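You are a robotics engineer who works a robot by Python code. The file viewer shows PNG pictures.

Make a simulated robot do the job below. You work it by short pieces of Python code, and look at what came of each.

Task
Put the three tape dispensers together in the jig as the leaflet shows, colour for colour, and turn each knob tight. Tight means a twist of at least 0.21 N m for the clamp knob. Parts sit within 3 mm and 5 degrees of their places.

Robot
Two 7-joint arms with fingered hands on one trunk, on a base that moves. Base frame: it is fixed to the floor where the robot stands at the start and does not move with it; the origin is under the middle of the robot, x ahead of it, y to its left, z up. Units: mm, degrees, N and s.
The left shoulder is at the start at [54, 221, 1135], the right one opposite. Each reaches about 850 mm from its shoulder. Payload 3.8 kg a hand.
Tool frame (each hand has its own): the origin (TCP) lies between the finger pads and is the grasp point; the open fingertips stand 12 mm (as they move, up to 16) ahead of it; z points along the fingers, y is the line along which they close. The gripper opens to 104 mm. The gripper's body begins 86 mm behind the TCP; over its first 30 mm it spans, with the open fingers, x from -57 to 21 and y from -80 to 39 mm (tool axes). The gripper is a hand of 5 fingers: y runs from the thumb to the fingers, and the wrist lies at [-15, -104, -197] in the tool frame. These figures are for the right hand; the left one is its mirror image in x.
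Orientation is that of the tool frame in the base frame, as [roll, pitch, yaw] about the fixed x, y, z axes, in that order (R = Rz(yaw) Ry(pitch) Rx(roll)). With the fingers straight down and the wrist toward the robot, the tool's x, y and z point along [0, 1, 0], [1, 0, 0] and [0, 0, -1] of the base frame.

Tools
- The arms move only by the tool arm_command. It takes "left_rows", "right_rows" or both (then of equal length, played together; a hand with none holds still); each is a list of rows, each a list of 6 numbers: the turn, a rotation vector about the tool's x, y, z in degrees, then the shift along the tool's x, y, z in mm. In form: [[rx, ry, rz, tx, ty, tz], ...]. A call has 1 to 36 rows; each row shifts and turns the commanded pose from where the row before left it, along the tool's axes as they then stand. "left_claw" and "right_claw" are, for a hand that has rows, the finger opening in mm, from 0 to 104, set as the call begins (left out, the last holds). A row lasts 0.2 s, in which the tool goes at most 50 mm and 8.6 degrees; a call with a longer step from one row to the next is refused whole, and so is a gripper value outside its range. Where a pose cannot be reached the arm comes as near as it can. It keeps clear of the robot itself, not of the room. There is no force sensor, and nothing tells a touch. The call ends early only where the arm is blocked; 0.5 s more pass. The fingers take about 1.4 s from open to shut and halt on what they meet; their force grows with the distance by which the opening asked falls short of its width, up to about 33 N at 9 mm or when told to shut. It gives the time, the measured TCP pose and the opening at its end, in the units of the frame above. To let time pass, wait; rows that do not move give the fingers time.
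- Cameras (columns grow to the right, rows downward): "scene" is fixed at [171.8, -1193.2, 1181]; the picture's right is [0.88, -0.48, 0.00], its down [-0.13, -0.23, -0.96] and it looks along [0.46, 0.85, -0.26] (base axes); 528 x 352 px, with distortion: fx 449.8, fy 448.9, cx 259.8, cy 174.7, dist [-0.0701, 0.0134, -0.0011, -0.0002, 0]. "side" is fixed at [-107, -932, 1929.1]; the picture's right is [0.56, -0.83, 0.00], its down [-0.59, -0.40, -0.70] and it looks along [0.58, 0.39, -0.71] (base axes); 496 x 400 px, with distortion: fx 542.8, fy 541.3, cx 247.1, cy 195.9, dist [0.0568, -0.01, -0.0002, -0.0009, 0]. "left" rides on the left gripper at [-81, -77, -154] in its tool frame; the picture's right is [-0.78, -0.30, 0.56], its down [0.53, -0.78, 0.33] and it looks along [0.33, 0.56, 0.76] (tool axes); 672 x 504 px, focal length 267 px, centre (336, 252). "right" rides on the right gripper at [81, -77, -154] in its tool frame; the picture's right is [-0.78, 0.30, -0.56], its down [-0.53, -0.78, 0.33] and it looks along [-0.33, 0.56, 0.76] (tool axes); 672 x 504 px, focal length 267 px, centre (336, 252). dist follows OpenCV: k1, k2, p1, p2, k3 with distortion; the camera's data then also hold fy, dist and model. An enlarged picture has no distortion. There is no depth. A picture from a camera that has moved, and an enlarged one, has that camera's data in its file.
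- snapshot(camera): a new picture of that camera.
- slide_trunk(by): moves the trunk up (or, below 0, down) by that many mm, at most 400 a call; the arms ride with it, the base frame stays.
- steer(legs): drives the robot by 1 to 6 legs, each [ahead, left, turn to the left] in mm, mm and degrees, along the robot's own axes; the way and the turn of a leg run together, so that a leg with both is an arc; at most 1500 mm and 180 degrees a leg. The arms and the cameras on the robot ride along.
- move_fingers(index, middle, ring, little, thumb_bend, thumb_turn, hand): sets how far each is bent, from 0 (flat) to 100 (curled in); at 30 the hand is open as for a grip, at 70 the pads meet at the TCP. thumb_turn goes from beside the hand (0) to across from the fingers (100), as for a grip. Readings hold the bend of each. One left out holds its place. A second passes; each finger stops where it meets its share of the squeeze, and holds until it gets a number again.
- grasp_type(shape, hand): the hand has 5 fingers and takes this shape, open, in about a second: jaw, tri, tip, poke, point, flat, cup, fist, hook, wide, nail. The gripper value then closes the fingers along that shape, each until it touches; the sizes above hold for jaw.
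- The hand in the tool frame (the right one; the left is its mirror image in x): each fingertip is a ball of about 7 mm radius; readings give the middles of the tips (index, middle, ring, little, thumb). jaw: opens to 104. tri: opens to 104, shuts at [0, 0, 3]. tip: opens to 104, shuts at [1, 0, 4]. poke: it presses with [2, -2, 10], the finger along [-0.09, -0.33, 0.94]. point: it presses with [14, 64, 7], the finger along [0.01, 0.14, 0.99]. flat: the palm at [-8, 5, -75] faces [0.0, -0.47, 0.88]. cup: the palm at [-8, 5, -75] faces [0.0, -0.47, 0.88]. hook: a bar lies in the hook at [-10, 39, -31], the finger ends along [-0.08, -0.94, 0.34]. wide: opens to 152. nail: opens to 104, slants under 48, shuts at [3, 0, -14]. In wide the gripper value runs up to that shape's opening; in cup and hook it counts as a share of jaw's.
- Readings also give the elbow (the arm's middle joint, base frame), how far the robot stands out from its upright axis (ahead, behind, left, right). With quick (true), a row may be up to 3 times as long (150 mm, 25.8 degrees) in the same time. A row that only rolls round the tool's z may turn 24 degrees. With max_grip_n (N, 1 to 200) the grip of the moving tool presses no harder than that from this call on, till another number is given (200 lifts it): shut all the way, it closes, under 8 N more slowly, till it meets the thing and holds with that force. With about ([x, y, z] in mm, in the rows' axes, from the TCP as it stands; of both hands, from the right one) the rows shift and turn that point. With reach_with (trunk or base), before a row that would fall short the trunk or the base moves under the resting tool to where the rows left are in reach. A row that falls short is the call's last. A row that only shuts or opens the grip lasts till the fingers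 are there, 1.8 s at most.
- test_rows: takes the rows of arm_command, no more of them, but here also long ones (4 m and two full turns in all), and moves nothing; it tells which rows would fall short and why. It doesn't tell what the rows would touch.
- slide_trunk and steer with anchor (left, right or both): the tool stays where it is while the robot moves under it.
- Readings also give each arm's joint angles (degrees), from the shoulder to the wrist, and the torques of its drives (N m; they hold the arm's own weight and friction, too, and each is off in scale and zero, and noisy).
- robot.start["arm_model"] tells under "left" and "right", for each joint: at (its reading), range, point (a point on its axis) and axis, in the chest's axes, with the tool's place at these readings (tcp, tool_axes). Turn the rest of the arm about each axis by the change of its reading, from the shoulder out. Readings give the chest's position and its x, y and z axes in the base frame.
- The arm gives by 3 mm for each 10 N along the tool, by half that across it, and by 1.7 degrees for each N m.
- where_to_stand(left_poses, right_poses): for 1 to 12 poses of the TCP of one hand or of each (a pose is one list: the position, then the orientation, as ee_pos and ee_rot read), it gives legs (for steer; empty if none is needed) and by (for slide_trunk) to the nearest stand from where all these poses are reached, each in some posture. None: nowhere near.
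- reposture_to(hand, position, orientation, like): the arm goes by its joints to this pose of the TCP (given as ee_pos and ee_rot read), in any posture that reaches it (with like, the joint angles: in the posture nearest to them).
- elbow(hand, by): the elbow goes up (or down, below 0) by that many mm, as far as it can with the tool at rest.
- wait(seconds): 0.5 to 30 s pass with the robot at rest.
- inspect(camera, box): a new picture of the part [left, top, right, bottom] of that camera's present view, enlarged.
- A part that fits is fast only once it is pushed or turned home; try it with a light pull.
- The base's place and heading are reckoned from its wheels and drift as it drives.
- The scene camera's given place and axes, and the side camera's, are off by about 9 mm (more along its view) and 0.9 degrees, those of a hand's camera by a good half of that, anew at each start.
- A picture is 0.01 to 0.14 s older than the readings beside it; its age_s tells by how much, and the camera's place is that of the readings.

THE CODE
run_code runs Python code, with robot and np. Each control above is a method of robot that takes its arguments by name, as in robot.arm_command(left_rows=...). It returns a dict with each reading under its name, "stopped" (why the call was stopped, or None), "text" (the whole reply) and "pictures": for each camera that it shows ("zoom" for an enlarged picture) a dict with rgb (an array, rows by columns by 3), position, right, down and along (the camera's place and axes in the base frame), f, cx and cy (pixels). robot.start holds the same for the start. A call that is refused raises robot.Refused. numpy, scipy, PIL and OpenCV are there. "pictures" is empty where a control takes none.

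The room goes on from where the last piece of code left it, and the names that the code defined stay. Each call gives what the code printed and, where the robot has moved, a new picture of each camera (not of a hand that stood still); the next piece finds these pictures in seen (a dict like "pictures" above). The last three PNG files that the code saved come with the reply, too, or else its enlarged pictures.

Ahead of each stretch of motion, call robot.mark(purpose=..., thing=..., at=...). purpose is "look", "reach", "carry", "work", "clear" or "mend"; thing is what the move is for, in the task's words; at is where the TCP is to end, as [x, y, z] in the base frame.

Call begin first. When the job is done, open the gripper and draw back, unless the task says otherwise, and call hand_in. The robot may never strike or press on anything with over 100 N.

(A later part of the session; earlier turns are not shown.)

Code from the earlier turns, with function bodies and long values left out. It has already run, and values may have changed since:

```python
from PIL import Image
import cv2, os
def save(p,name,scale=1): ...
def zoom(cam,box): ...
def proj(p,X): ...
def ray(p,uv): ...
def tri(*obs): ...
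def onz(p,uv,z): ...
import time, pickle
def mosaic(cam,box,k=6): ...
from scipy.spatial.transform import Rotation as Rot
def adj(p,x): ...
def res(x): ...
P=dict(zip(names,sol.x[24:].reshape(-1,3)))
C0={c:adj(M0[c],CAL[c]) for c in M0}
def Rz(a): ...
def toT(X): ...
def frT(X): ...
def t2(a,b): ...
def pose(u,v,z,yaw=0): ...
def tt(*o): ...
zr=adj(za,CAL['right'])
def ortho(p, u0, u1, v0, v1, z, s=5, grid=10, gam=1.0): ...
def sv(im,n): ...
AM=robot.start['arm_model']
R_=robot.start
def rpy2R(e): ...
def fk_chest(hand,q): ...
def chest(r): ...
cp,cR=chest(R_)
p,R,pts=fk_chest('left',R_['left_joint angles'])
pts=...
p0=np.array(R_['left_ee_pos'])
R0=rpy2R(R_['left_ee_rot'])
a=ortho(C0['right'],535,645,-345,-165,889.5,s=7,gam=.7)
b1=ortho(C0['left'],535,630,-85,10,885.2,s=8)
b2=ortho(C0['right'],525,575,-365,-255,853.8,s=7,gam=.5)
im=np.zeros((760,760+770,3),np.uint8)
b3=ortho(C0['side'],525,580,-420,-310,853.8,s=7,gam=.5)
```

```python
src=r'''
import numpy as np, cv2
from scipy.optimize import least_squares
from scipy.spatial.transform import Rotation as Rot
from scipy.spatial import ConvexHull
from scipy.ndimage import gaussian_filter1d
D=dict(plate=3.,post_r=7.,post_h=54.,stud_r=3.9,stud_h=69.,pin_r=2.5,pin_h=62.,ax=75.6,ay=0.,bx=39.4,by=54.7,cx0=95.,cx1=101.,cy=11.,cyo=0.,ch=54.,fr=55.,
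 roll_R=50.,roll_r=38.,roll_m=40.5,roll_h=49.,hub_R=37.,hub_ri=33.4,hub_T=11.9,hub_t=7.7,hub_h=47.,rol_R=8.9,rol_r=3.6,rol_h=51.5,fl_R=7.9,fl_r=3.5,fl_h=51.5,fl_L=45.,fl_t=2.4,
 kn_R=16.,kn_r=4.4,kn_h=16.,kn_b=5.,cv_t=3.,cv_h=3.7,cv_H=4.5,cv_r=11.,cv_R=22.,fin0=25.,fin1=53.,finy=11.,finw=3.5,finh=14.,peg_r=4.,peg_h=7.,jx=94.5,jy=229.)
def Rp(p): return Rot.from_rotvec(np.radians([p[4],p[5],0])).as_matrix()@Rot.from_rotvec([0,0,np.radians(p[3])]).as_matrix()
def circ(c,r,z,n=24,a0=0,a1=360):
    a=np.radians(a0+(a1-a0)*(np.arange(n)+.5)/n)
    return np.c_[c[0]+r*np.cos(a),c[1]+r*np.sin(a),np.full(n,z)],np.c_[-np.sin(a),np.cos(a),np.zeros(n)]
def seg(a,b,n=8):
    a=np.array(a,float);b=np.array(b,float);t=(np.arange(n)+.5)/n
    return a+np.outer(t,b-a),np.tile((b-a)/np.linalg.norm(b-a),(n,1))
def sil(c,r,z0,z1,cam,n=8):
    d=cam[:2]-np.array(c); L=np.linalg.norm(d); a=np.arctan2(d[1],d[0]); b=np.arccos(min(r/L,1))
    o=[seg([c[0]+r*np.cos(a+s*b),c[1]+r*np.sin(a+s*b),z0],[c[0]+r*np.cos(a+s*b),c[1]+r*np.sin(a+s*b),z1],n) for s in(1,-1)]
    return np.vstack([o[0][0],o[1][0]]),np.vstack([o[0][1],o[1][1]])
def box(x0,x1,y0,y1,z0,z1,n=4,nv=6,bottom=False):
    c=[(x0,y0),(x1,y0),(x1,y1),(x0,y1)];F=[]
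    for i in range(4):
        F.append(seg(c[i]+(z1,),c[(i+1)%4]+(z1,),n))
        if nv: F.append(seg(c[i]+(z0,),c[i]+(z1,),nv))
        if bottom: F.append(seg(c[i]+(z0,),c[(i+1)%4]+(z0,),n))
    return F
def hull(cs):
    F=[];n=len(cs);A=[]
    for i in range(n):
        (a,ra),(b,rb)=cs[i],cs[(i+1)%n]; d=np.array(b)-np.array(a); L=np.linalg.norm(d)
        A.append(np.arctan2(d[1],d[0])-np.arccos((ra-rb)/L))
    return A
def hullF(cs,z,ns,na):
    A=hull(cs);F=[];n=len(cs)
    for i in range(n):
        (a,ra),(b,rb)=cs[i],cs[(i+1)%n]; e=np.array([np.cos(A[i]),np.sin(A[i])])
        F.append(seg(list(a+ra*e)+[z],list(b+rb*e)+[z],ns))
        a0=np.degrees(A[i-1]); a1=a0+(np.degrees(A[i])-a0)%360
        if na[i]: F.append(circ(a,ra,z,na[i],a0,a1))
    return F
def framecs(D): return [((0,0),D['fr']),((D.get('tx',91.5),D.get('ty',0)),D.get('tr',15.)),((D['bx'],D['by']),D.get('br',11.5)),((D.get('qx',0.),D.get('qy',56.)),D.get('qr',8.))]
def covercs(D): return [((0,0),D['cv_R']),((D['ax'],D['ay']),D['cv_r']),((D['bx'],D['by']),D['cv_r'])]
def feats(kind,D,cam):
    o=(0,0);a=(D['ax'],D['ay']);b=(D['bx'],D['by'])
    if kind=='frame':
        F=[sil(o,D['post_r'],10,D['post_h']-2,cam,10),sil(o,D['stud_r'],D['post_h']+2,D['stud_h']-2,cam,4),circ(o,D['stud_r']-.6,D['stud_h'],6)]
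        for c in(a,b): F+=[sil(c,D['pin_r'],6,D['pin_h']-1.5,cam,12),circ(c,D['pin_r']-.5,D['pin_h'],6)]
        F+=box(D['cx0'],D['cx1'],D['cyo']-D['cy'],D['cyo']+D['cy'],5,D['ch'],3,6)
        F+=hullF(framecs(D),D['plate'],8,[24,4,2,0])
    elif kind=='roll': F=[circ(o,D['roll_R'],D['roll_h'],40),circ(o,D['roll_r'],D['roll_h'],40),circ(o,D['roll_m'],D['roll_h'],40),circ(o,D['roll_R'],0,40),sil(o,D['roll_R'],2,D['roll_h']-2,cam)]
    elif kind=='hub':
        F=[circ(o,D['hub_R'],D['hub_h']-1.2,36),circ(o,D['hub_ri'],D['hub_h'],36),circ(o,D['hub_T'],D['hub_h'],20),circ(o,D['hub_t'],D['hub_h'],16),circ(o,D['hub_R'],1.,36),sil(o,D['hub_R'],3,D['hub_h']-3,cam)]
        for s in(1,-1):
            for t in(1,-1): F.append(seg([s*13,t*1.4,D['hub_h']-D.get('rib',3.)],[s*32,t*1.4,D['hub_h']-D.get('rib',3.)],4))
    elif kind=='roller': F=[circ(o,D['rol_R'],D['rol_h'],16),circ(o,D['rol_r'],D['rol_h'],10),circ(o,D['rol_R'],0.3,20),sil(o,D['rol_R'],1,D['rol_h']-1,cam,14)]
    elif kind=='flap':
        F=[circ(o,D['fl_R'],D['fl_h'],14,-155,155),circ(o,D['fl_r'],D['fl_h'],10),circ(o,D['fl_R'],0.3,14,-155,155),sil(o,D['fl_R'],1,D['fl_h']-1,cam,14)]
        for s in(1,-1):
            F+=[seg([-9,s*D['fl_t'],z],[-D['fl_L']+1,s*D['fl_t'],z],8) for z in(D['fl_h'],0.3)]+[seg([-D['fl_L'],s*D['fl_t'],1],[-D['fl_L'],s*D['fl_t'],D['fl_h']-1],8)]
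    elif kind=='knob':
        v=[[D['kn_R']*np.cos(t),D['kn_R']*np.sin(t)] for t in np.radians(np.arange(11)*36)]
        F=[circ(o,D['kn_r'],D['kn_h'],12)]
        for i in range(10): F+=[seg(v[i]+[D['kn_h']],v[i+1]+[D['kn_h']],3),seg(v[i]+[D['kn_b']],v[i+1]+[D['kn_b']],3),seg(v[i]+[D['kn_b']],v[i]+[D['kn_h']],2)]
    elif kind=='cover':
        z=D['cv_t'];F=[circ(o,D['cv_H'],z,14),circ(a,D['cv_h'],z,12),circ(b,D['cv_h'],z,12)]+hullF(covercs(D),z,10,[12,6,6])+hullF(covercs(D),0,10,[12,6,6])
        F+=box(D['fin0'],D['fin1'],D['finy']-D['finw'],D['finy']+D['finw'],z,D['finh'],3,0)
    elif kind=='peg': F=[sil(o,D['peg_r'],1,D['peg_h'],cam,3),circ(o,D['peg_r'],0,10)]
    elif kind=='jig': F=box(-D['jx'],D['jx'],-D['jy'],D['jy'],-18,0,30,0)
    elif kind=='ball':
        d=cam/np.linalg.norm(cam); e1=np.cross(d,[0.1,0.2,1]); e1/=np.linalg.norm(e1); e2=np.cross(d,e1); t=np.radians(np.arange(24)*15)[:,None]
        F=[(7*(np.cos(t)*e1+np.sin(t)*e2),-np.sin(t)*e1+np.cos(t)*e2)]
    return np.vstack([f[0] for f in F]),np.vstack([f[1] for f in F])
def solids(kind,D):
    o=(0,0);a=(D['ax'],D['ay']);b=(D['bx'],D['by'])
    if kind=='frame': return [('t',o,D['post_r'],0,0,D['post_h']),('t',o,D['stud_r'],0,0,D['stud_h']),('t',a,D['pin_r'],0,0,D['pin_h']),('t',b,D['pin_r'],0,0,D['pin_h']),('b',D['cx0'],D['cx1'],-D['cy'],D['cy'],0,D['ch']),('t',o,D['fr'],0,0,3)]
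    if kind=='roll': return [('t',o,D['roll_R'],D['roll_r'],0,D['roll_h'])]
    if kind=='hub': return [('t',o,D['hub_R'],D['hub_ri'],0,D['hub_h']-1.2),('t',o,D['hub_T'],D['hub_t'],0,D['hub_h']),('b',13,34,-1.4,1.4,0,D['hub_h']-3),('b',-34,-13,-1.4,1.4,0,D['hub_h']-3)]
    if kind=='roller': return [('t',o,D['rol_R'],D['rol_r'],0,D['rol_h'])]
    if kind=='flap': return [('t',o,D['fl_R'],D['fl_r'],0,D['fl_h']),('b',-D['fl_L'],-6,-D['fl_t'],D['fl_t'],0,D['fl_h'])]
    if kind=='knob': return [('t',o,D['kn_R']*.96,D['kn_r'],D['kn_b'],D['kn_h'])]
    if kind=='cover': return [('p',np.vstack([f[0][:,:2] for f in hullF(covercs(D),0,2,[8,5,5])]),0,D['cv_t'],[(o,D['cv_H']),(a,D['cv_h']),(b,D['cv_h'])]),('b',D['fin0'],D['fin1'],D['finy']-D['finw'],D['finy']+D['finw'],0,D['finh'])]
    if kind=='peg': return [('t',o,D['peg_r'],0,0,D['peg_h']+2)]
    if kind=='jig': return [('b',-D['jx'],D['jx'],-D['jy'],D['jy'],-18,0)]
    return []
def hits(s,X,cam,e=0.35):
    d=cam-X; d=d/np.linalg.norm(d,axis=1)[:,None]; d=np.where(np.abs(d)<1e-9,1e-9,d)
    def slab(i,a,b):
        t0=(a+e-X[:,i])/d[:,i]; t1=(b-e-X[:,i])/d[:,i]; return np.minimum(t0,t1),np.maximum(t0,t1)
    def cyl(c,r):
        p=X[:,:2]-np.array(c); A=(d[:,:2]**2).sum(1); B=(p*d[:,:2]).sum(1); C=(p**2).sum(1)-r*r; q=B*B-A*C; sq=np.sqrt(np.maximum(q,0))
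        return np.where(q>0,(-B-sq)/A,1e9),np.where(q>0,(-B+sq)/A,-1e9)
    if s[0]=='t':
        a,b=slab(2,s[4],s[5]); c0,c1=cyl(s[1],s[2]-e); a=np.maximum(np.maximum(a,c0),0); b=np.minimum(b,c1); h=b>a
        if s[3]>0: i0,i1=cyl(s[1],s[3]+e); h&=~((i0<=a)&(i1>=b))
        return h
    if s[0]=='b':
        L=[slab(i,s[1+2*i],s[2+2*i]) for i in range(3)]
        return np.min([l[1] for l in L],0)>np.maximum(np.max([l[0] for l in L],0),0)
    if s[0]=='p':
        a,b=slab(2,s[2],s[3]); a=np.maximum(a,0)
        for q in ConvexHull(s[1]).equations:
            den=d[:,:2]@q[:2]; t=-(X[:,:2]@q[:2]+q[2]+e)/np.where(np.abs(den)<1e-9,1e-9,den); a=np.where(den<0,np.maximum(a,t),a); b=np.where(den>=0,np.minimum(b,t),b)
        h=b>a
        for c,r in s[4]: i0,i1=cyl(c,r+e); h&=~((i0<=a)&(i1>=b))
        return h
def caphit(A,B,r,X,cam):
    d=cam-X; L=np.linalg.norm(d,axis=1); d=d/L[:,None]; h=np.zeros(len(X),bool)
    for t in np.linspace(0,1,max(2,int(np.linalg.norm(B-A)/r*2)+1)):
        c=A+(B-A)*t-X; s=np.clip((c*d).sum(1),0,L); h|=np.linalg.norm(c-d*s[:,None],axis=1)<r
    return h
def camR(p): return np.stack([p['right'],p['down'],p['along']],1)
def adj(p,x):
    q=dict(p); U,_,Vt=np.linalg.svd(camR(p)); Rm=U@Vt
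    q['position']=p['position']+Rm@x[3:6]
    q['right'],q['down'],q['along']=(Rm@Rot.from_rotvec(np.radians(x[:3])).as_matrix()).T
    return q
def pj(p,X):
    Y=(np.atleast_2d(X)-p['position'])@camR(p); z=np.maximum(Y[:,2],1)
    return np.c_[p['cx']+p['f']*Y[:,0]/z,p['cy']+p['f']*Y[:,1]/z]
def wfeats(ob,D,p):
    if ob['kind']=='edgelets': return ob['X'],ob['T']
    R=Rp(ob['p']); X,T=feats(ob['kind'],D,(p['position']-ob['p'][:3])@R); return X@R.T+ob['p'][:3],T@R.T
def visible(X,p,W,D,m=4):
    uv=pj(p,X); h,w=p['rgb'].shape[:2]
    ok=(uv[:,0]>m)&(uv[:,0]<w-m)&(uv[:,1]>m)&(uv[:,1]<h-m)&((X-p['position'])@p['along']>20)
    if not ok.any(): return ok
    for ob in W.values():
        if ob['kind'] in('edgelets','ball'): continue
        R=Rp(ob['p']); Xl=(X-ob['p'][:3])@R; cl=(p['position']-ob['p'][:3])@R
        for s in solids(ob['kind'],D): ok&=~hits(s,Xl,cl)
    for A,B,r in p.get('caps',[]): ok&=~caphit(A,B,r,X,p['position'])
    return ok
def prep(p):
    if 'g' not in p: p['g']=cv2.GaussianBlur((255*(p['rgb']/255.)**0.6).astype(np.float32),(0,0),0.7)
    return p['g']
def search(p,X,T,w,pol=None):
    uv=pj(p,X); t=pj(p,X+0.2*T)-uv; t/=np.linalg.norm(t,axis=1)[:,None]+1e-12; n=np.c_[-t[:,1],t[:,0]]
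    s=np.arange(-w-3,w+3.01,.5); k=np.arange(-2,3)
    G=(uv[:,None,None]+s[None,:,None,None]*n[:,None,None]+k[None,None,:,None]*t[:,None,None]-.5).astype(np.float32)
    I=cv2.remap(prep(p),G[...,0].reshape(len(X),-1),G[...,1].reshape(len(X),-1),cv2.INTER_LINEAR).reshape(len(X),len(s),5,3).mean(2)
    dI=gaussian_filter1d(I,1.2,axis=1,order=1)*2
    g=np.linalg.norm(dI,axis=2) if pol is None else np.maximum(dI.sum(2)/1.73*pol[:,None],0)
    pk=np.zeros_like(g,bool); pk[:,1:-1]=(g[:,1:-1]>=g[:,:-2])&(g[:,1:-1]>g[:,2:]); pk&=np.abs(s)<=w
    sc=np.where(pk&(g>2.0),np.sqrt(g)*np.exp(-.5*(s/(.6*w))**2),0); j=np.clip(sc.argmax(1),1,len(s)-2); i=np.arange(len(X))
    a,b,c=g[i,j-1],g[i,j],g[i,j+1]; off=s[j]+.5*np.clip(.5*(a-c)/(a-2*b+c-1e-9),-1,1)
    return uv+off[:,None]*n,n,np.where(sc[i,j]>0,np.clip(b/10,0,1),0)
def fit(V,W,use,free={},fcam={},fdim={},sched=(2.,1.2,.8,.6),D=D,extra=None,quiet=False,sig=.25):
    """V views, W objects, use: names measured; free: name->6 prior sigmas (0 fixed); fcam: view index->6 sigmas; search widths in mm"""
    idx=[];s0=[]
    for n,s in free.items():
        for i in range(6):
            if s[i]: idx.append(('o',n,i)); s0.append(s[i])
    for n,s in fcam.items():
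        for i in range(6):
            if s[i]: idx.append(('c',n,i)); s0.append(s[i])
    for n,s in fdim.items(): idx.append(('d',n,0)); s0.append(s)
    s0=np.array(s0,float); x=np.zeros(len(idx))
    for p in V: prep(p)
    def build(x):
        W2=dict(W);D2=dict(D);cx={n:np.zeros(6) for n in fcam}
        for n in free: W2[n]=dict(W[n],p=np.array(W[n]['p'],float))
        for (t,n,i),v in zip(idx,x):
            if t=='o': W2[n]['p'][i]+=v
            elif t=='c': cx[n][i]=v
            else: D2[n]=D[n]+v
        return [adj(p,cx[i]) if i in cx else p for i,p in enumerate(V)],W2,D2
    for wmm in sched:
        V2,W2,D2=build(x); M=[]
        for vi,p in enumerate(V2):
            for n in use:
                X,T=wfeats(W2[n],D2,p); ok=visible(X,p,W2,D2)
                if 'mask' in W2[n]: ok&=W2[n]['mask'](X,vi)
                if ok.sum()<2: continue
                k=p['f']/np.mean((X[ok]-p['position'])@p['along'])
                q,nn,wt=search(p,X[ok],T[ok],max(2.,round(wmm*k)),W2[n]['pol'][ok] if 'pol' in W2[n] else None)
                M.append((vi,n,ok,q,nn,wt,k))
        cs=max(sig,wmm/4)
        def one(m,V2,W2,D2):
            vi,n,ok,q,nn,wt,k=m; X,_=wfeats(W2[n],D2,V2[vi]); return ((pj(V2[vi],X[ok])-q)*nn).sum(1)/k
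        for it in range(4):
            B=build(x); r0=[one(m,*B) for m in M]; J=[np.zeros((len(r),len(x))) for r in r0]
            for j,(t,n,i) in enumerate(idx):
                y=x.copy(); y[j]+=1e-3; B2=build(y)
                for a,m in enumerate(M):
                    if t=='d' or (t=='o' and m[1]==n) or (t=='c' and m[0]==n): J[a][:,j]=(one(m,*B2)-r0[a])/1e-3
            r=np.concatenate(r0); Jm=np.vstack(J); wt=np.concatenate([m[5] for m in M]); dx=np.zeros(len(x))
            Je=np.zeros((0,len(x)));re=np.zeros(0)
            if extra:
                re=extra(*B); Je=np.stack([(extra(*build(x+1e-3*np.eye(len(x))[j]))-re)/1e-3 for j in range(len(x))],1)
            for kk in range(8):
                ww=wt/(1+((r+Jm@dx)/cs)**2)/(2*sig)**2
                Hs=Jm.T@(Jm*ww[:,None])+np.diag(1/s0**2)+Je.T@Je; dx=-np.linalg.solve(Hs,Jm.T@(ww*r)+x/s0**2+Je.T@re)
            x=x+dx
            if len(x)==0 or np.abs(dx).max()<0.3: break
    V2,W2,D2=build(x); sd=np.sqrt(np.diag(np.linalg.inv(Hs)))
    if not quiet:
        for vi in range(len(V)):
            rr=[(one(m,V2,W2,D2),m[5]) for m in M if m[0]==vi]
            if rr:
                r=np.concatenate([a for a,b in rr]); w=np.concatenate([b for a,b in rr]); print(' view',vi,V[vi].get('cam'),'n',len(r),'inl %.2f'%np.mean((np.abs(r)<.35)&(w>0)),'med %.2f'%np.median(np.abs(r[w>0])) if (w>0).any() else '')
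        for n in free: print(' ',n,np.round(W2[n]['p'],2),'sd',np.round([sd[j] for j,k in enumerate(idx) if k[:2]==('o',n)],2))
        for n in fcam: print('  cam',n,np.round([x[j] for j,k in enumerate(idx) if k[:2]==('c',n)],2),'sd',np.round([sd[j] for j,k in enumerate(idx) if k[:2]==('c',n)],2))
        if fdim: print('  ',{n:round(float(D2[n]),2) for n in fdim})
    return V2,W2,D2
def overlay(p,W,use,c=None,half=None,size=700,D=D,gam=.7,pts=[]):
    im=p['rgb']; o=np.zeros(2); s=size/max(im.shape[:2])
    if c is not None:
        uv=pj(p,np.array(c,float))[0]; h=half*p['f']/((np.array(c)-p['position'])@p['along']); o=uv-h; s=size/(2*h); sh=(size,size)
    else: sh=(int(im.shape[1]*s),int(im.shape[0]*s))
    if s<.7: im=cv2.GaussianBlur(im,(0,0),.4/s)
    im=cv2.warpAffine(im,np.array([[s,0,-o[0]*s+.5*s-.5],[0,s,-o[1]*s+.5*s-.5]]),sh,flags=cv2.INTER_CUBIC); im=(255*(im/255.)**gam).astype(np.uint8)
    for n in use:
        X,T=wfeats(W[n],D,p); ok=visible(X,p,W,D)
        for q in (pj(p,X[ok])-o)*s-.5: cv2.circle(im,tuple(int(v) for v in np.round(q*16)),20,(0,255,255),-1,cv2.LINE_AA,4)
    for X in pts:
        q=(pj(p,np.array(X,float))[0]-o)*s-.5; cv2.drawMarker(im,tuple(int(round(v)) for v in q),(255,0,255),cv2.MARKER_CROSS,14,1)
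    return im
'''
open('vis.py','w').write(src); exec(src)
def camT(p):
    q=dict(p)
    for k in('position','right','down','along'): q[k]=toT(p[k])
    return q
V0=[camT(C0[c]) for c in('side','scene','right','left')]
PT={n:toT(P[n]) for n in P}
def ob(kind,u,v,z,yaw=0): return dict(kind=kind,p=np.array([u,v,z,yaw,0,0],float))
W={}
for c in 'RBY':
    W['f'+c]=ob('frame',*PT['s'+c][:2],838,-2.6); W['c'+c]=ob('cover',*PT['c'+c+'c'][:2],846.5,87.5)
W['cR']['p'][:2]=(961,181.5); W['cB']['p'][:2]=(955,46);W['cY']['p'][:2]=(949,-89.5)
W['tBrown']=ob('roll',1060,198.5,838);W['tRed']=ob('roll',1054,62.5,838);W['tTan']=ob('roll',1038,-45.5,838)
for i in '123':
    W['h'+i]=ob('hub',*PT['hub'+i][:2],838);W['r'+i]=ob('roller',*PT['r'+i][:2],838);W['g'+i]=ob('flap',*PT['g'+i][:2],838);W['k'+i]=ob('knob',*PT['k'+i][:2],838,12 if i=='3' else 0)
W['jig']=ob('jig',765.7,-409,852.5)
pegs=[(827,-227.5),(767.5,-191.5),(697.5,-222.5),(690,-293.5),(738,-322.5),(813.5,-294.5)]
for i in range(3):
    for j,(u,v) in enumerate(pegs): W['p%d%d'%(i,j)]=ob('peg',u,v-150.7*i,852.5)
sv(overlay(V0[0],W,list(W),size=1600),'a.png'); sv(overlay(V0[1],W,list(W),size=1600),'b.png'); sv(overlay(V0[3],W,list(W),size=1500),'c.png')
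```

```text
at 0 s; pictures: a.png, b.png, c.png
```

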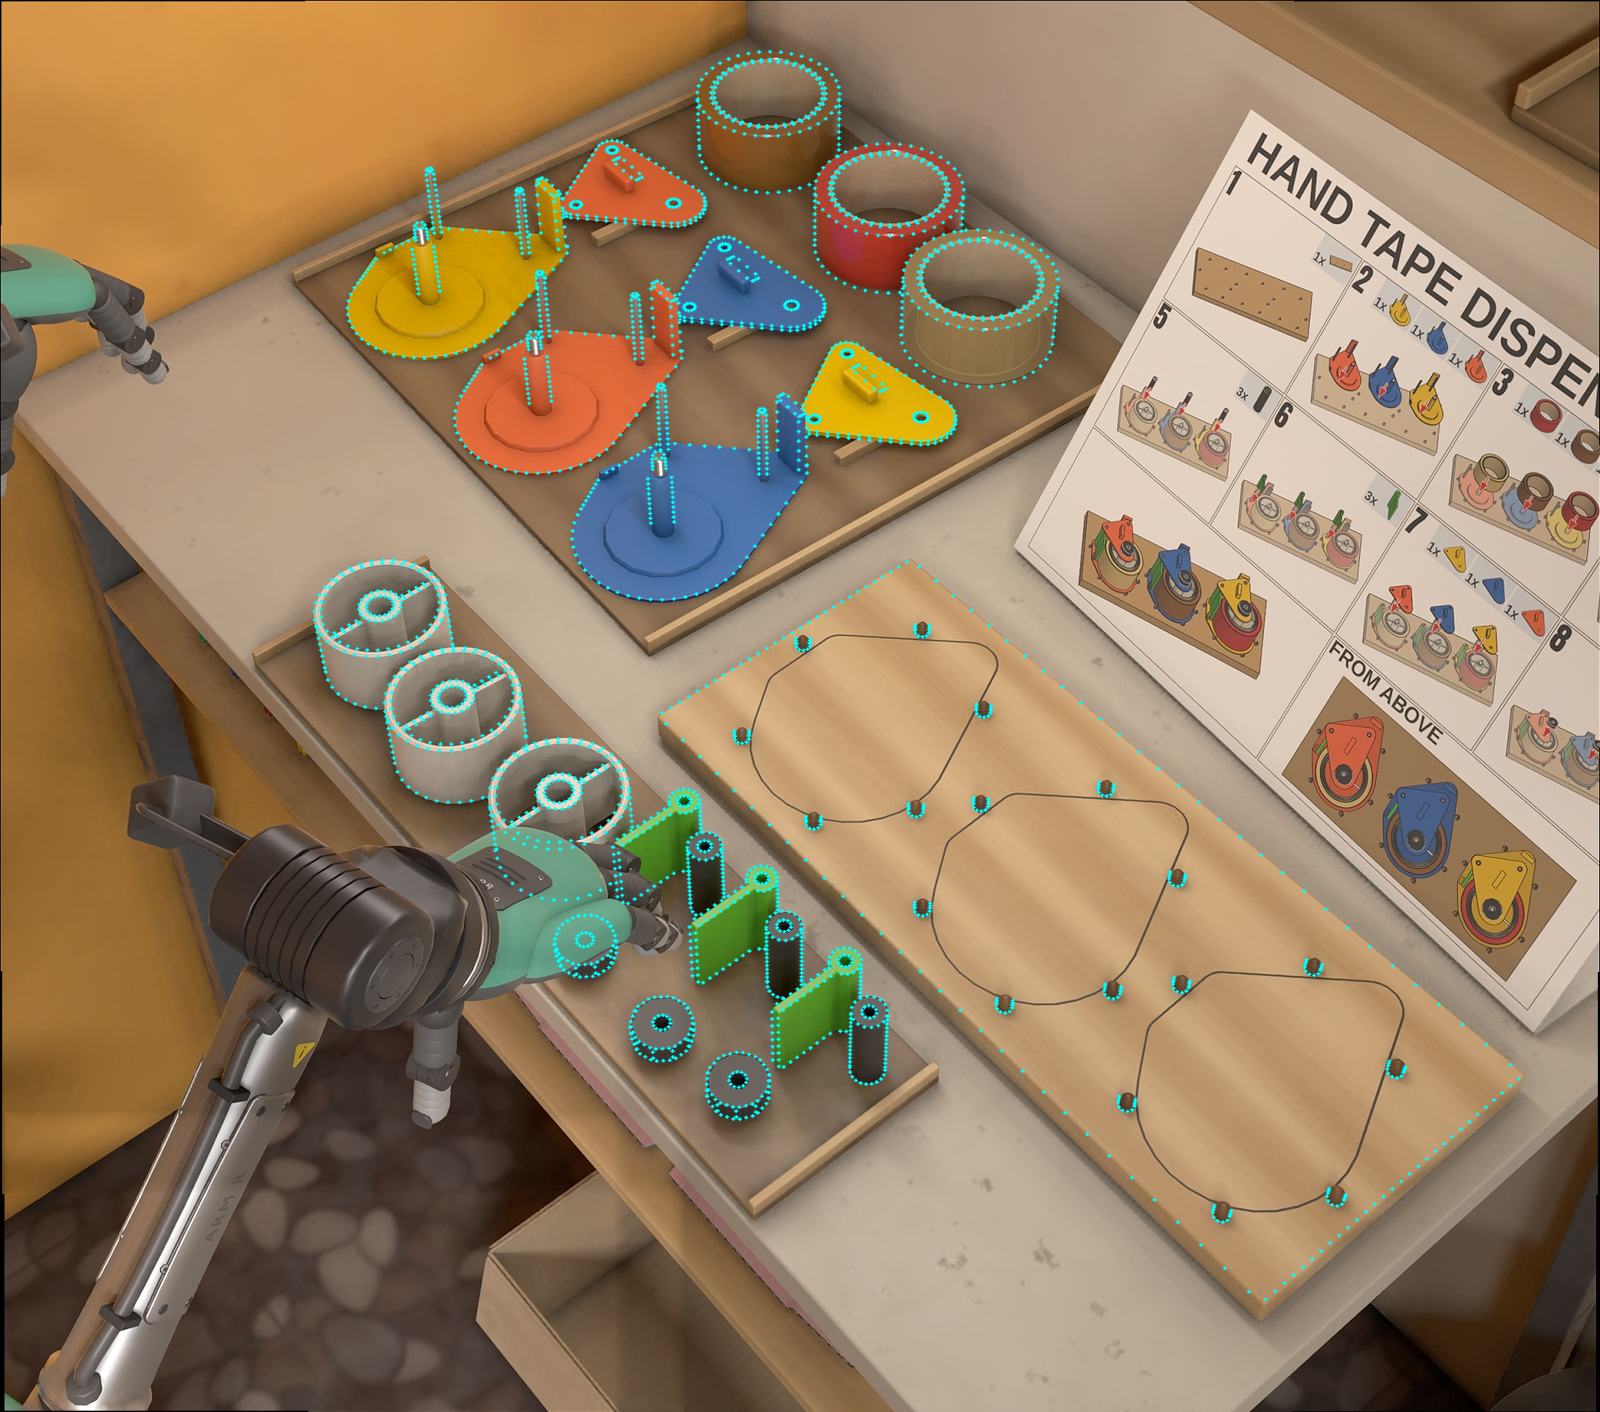

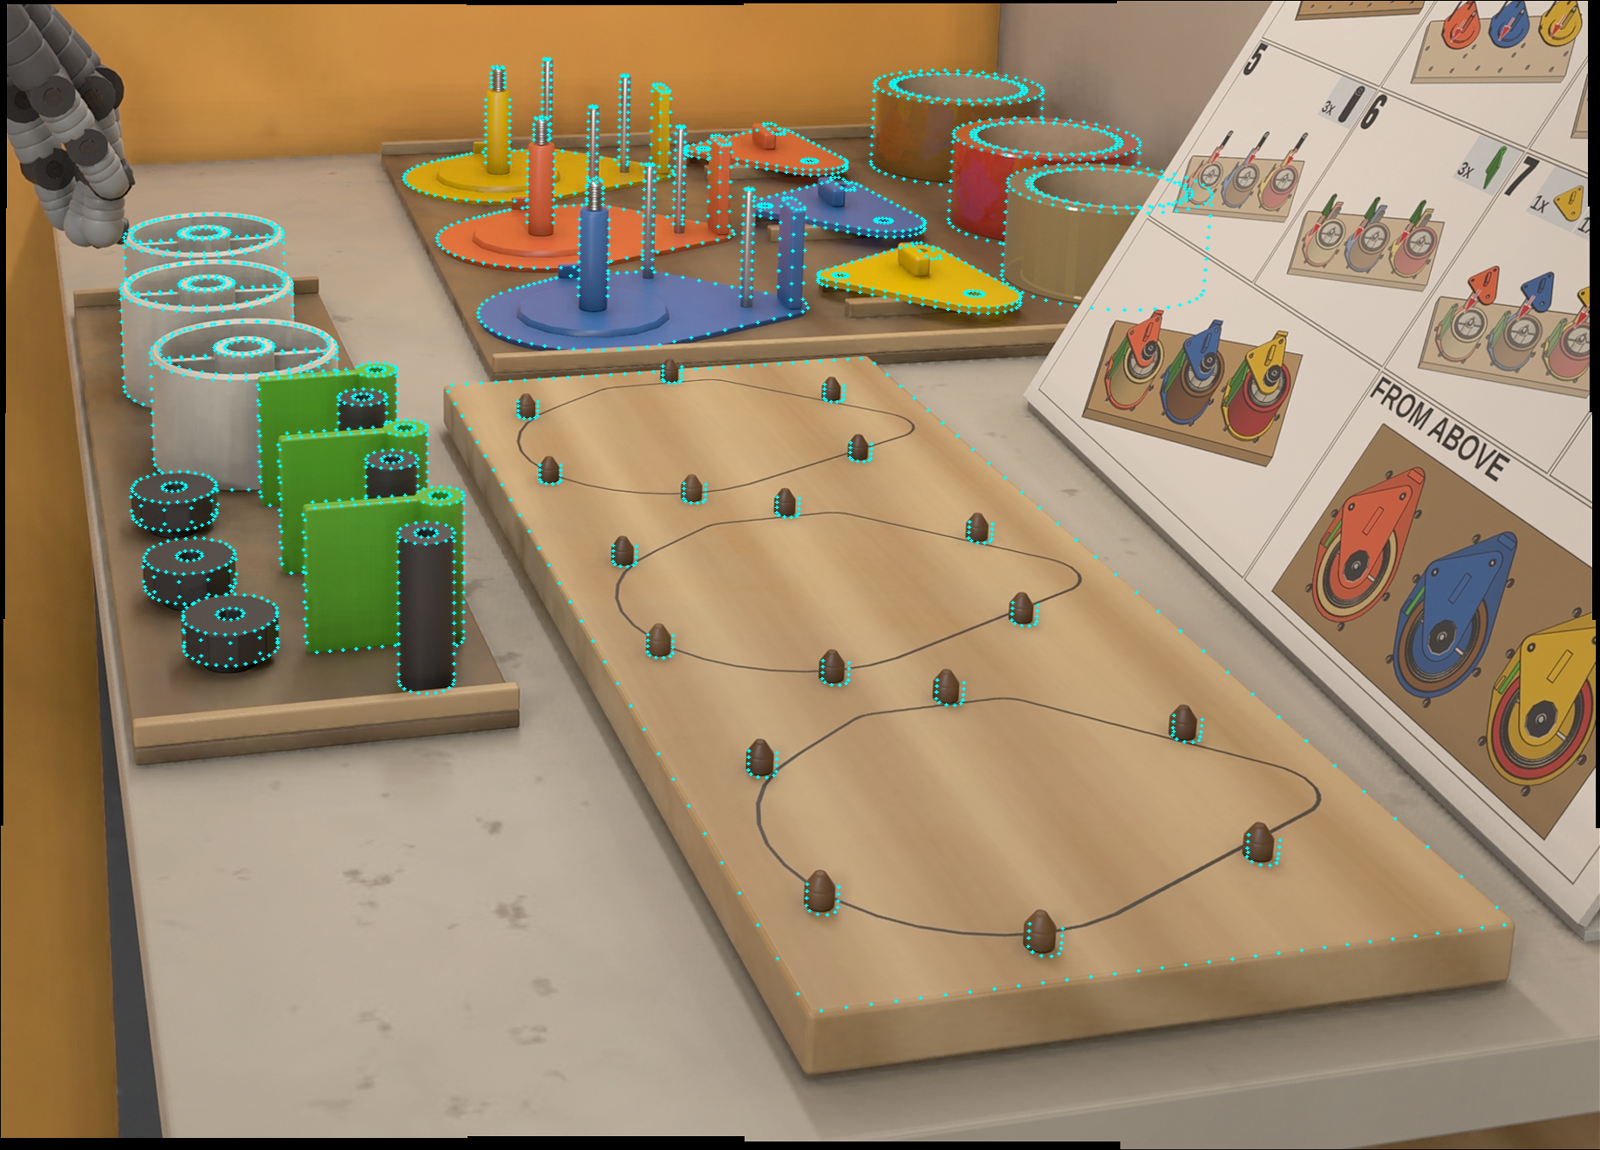

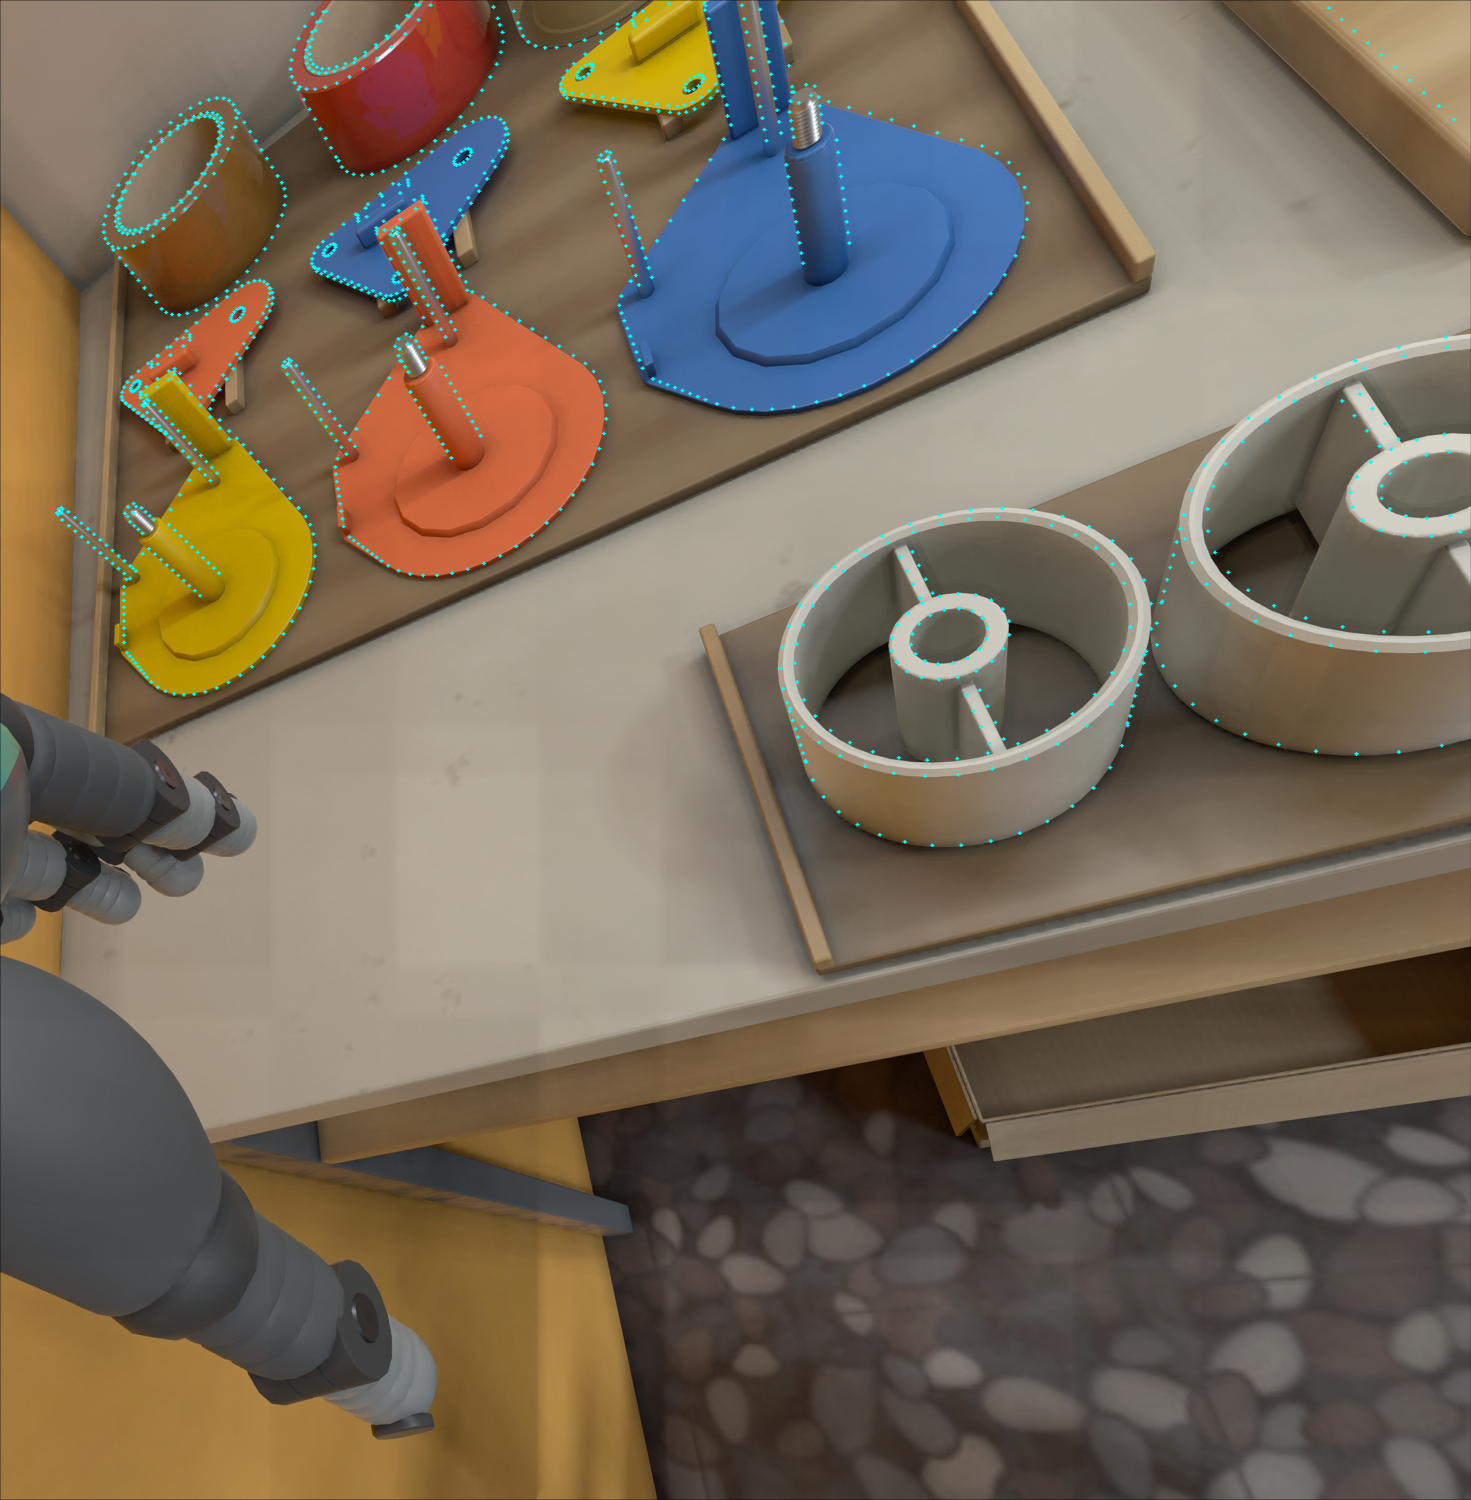

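```python
D.update(finy=18.2,fin0=24.3,fin1=52.3,finh=13.,tx=91.5,ty=0.,tr=15.,br=11.5,qx=0.,qy=56.,qr=8.,rib=3.,peg_h=6.)
W0=dict(W)
for n in W:
    if W[n]['kind']=='peg': W[n]['p'][2]=853.3; W[n]['p'][0]+=0.5
W['jig']['p'][2]=853.2
use=[n for n in W if n!='jig']
free={n:[3,3,2,0 if W[n]['kind'] in('roll','roller','peg') else 3,0,0] for n in use}
tray=[n for n in use if W[n]['kind'] in('frame','roll','hub','roller','flap','knob')]
def extra(V,W,D):
    z=np.array([W[n]['p'][2] for n in tray]); r=list((z-z.mean())/.03)
    z=np.array([W[n]['p'][2] for n in W if W[n]['kind']=='peg']); r+=list((z-z.mean())/.03)
    z=np.array([W[n]['p'][2] for n in('cR','cB','cY')]); r+=list((z-z.mean())/.03)
    Pg=np.array([[W['p%d%d'%(i,j)]['p'][:2] for j in range(6)] for i in range(3)]); dd=(Pg[2]-Pg[0]).mean(0)/2
    r+=list(((Pg[1]-Pg[0]-dd)/.05).ravel())+list(((Pg[2]-Pg[1]-dd)/.05).ravel())
    return np.array(r)
fd={k:1.5 for k in D if k not in('jx','jy','ay','peg_h','post_h')}
t=time.time()
V1,W1,D1=fit(V0,W,use,free,{i:[.3,.3,.3,3,3,3] for i in range(4)},fd,sched=(2.,1.5,1.,.7),extra=extra)
print(time.time()-t)
```

```text
view 0 side n 2640 inl 0.83 med 0.09
 view 1 scene n 2439 inl 0.80 med 0.11
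 view 2 right n 1672 inl 0.81 med 0.07
 view 3 left n 1335 inl 0.87 med 0.08
  fR [772.67  75.17 838.08  -2.41   0.     0.  ] sd [0.66 0.65 0.32 0.1 ]
  cR [960.6  180.79 845.83  87.62   0.     0.  ] sd [0.82 0.81 0.33 0.14]
  fB [767.07 -59.44 838.08  -2.42   0.     0.  ] sd [0.55 0.55 0.32 0.09]
  cB [954.94  45.58 845.84  87.58   0.     0.  ] sd [0.7  0.7  0.33 0.13]
  fY [778.22 210.28 838.09  -2.41   0.     0.  ] sd [0.79 0.78 0.32 0.11]
  cY [949.28 -89.59 845.85  87.61   0.     0.  ] sd [0.61 0.61 0.33 0.12]
  tBrown [1060.56  198.49  838.09    0.      0.      0.  ] sd [0.89 0.88 0.32]
  tRed [1055.01   63.49  838.09    0.      0.      0.  ] sd [0.77 0.77 0.32]
  tTan [1039.08  -45.22  838.08    0.      0.      0.  ] sd [0.69 0.69 0.32]
  h1 [584.13 -37.66 838.08   0.08   0.     0.  ] sd [0.58 0.58 0.32 0.22]
  r1 [ 619.61 -290.    838.08    0.      0.      0.  ] sd [0.48 0.48 0.32]
  g1 [ 629.54 -259.89  838.08    0.4     0.      0.  ] sd [0.48 0.48 0.32 0.18]
  k1 [ 550.5  -276.16  838.08    0.86    0.      0.  ] sd [0.5  0.51 0.32 0.7 ]
  h2 [ 578.02 -119.8   838.09   -4.02    0.      0.  ] sd [0.53 0.53 0.32 0.27]
  r2 [ 619.71 -355.09  838.08    0.      0.      0.  ] sd [0.48 0.49 0.32]
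  g2 [ 629.67 -324.95  838.09    0.33    0.      0.  ] sd [0.48 0.48 0.32 0.18]
  k2 [ 550.61 -341.17  838.09   -0.76    0.      0.  ] sd [0.51 0.51 0.32 0.68]
  h3 [ 584.42 -209.9   838.09    0.09    0.      0.  ] sd [0.5  0.5  0.32 0.27]
  r3 [ 619.84 -420.19  838.08    0.      0.      0.  ] sd [0.5  0.5  0.32]
  g3 [ 629.7  -390.05  838.09    0.3     0.      0.  ] sd [0.49 0.5  0.32 0.22]
  k3 [ 559.54 -391.56  838.09   21.3     0.      0.  ] sd [0.51 0.52 0.32 0.67]
  p00 [ 825.82 -228.83  853.16    0.      0.      0.  ] sd [0.5  0.5  0.32]
  p01 [ 766.46 -192.61  853.16    0.      0.      0.  ] sd [0.49 0.49 0.32]
  p02 [ 696.95 -223.38  853.16    0.      0.      0.  ] sd [0.48 0.48 0.32]
  p03 [ 689.87 -293.92  853.16    0.      0.      0.  ] sd [0.47 0.47 0.32]
  p04 [ 737.28 -322.95  853.16    0.      0.      0.  ] sd [0.47 0.47 0.32]
  p05 [ 812.71 -295.28  853.16    0.      0.      0.  ] sd [0.49 0.49 0.32]
  p10 [ 826.1  -379.14  853.16    0.      0.      0.  ] sd [0.5  0.5  0.32]
  p11 [ 766.74 -342.93  853.16    0.      0.      0.  ] sd [0.48 0.48 0.32]
  p12 [ 697.24 -373.69  853.16    0.      0.      0.  ] sd [0.48 0.48 0.32]
  p13 [ 690.15 -444.24  853.16    0.      0.      0.  ] sd [0.51 0.5  0.32]
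  p14 [ 737.56 -473.27  853.16    0.      0.      0.  ] sd [0.52 0.52 0.32]
  p15 [ 812.99 -445.6   853.16    0.      0.      0.  ] sd [0.53 0.52 0.32]
  p20 [ 826.38 -529.46  853.16    0.      0.      0.  ] sd [0.58 0.57 0.32]
  p21 [ 767.02 -493.24  853.16    0.      0.      0.  ] sd [0.54 0.54 0.32]
  p22 [ 697.52 -524.01  853.16    0.      0.      0.  ] sd [0.55 0.55 0.32]
  p23 [ 690.43 -594.56  853.16    0.      0.      0.  ] sd [0.61 0.6  0.32]
  p24 [ 737.84 -623.59  853.16    0.      0.      0.  ] sd [0.63 0.62 0.32]
  p25 [ 813.27 -595.92  853.16    0.      0.      0.  ] sd [0.63 0.61 0.32]
  cam 0 [-0.17 -0.07  0.11  1.81 -4.49  0.8 ] sd [0.03 0.05 0.05 1.22 0.79 1.68]
  cam 1 [-0.09 -0.12  0.19  2.77 -1.78 -1.3 ] sd [0.01 0.07 0.02 1.15 0.4  1.19]
  cam 2 [-0.15 -0.1  -0.03  0.4  -1.44 -0.67] sd [0.04 0.03 0.06 0.54 0.58 0.65]
  cam 3 [-0.03  0.3  -0.08 -1.39 -0.23  0.07] sd [0.04 0.03 0.06 0.73 0.6  0.58]
   {'plate': 2.53, 'post_r': 6.85, 'stud_r': 3.85, 'stud_h': 68.66, 'pin_r': 2.98, 'pin_h': 61.38, 'ax': 76.13, 'bx': 40.06, 'by': 54.63, 'cx0': 94.36, 'cx1': 100.73, 'cy': 10.66, 'cyo': -0.09, 'ch': 52.41, 'fr': 54.91, 'roll_R': 50.04, 'roll_r': 37.85, 'roll_m': 40.43, 'roll_h': 47.54, 'hub_R': 37.25, 'hub_ri': 33.73, 'hub_T': 12.01, 'hub_t': 7.57, 'hub_h': 47.72, 'rol_R': 8.83, 'rol_r': 3.5, 'rol_h': 51.64, 'fl_R': 7.93, 'fl_r': 3.41, 'fl_h': 51.4, 'fl_L': 44.95, 'fl_t': 2.27, 'kn_R': 15.94, 'kn_r': 4.36, 'kn_h': 16.13, 'kn_b': 5.4, 'cv_t': 3.03, 'cv_h': 3.55, 'cv_H': 4.35, 'cv_r': 11.1, 'cv_R': 22.1, 'fin0': 23.4, 'fin1': 51.62, 'finy': 17.19, 'finw': 4.16, 'finh': 13.79, 'peg_r': 3.86, 'tx': 90.17, 'ty': 0.02, 'tr': 16.0, 'br': 11.89, 'qx': -0.98, 'qy': 56.37, 'qr': 8.7, 'rib': 4.15}
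73.82940888404846
at 0 s; pictures: none, as the robot has not moved
```

```python
D.update(D1); W=W1
FIX={'side':{k:V1[0][k] for k in('position','right','down','along')},'scene':{k:V1[1][k] for k in('position','right','down','along')}}
def hulldist(cs,q):
    a=np.radians(np.arange(0,360,.25)); e=np.c_[np.cos(a),np.sin(a)]
    h=np.max([e@np.array(c)+r for c,r in cs],0); return (e@q-h).max()
NEST={}
for i,c in enumerate('RBY'):
    pg=np.array([W['p%d%d'%(i,j)]['p'][:2] for j in range(6)])
    f=lambda x:[hulldist(framecs(D),(q-x[:2])@Rz(x[2])[:2,:2])-D['peg_r']-x[3] for q in pg]
    s=least_squares(f,[741,-263-150*i,0,1]); NEST[c]=s.x[:3]; print(c,s.x,s.fun)
ZJ=W['p00']['p'][2]; ZT=W['fR']['p'][2]
Wt=dict(W); 
for c in 'RBY': Wt['n'+c]=ob('frame',*NEST[c][:2],ZJ-D['plate'],NEST[c][2])
sv(np.hstack([overlay(V1[0],Wt,['nB']+[n for n in W if n[0]=='p'],c=[765,-410,853],half=100,size=800),overlay(V1[1],Wt,['nB']+[n for n in W if n[0]=='p'],c=[765,-410,853],half=100,size=800)]),'a.png')
sv(np.hstack([overlay(V1[3],W,[],c=[767,-59,895],half=25,size=500),overlay(V1[3],W,[],c=[808,-7,895],half=12,size=500),overlay(V1[1],W,[],c=[767,-59,895],half=25,size=500)]),'b.png')
pickle.dump((D,W,FIX,NEST),open('state0.pkl','wb'))
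```

```text
R [ 741.18 -263.43    0.15    0.89] [ 0.02 -0.02  0.    0.02 -0.02  0.  ]
B [ 741.46 -413.75    0.15    0.9 ] [ 0.02 -0.02  0.    0.02 -0.02  0.  ]
Y [ 741.75 -564.06    0.15    0.9 ] [ 0.02 -0.02  0.    0.02 -0.02  0.  ]
at 0 s; pictures: a.png, b.png
```

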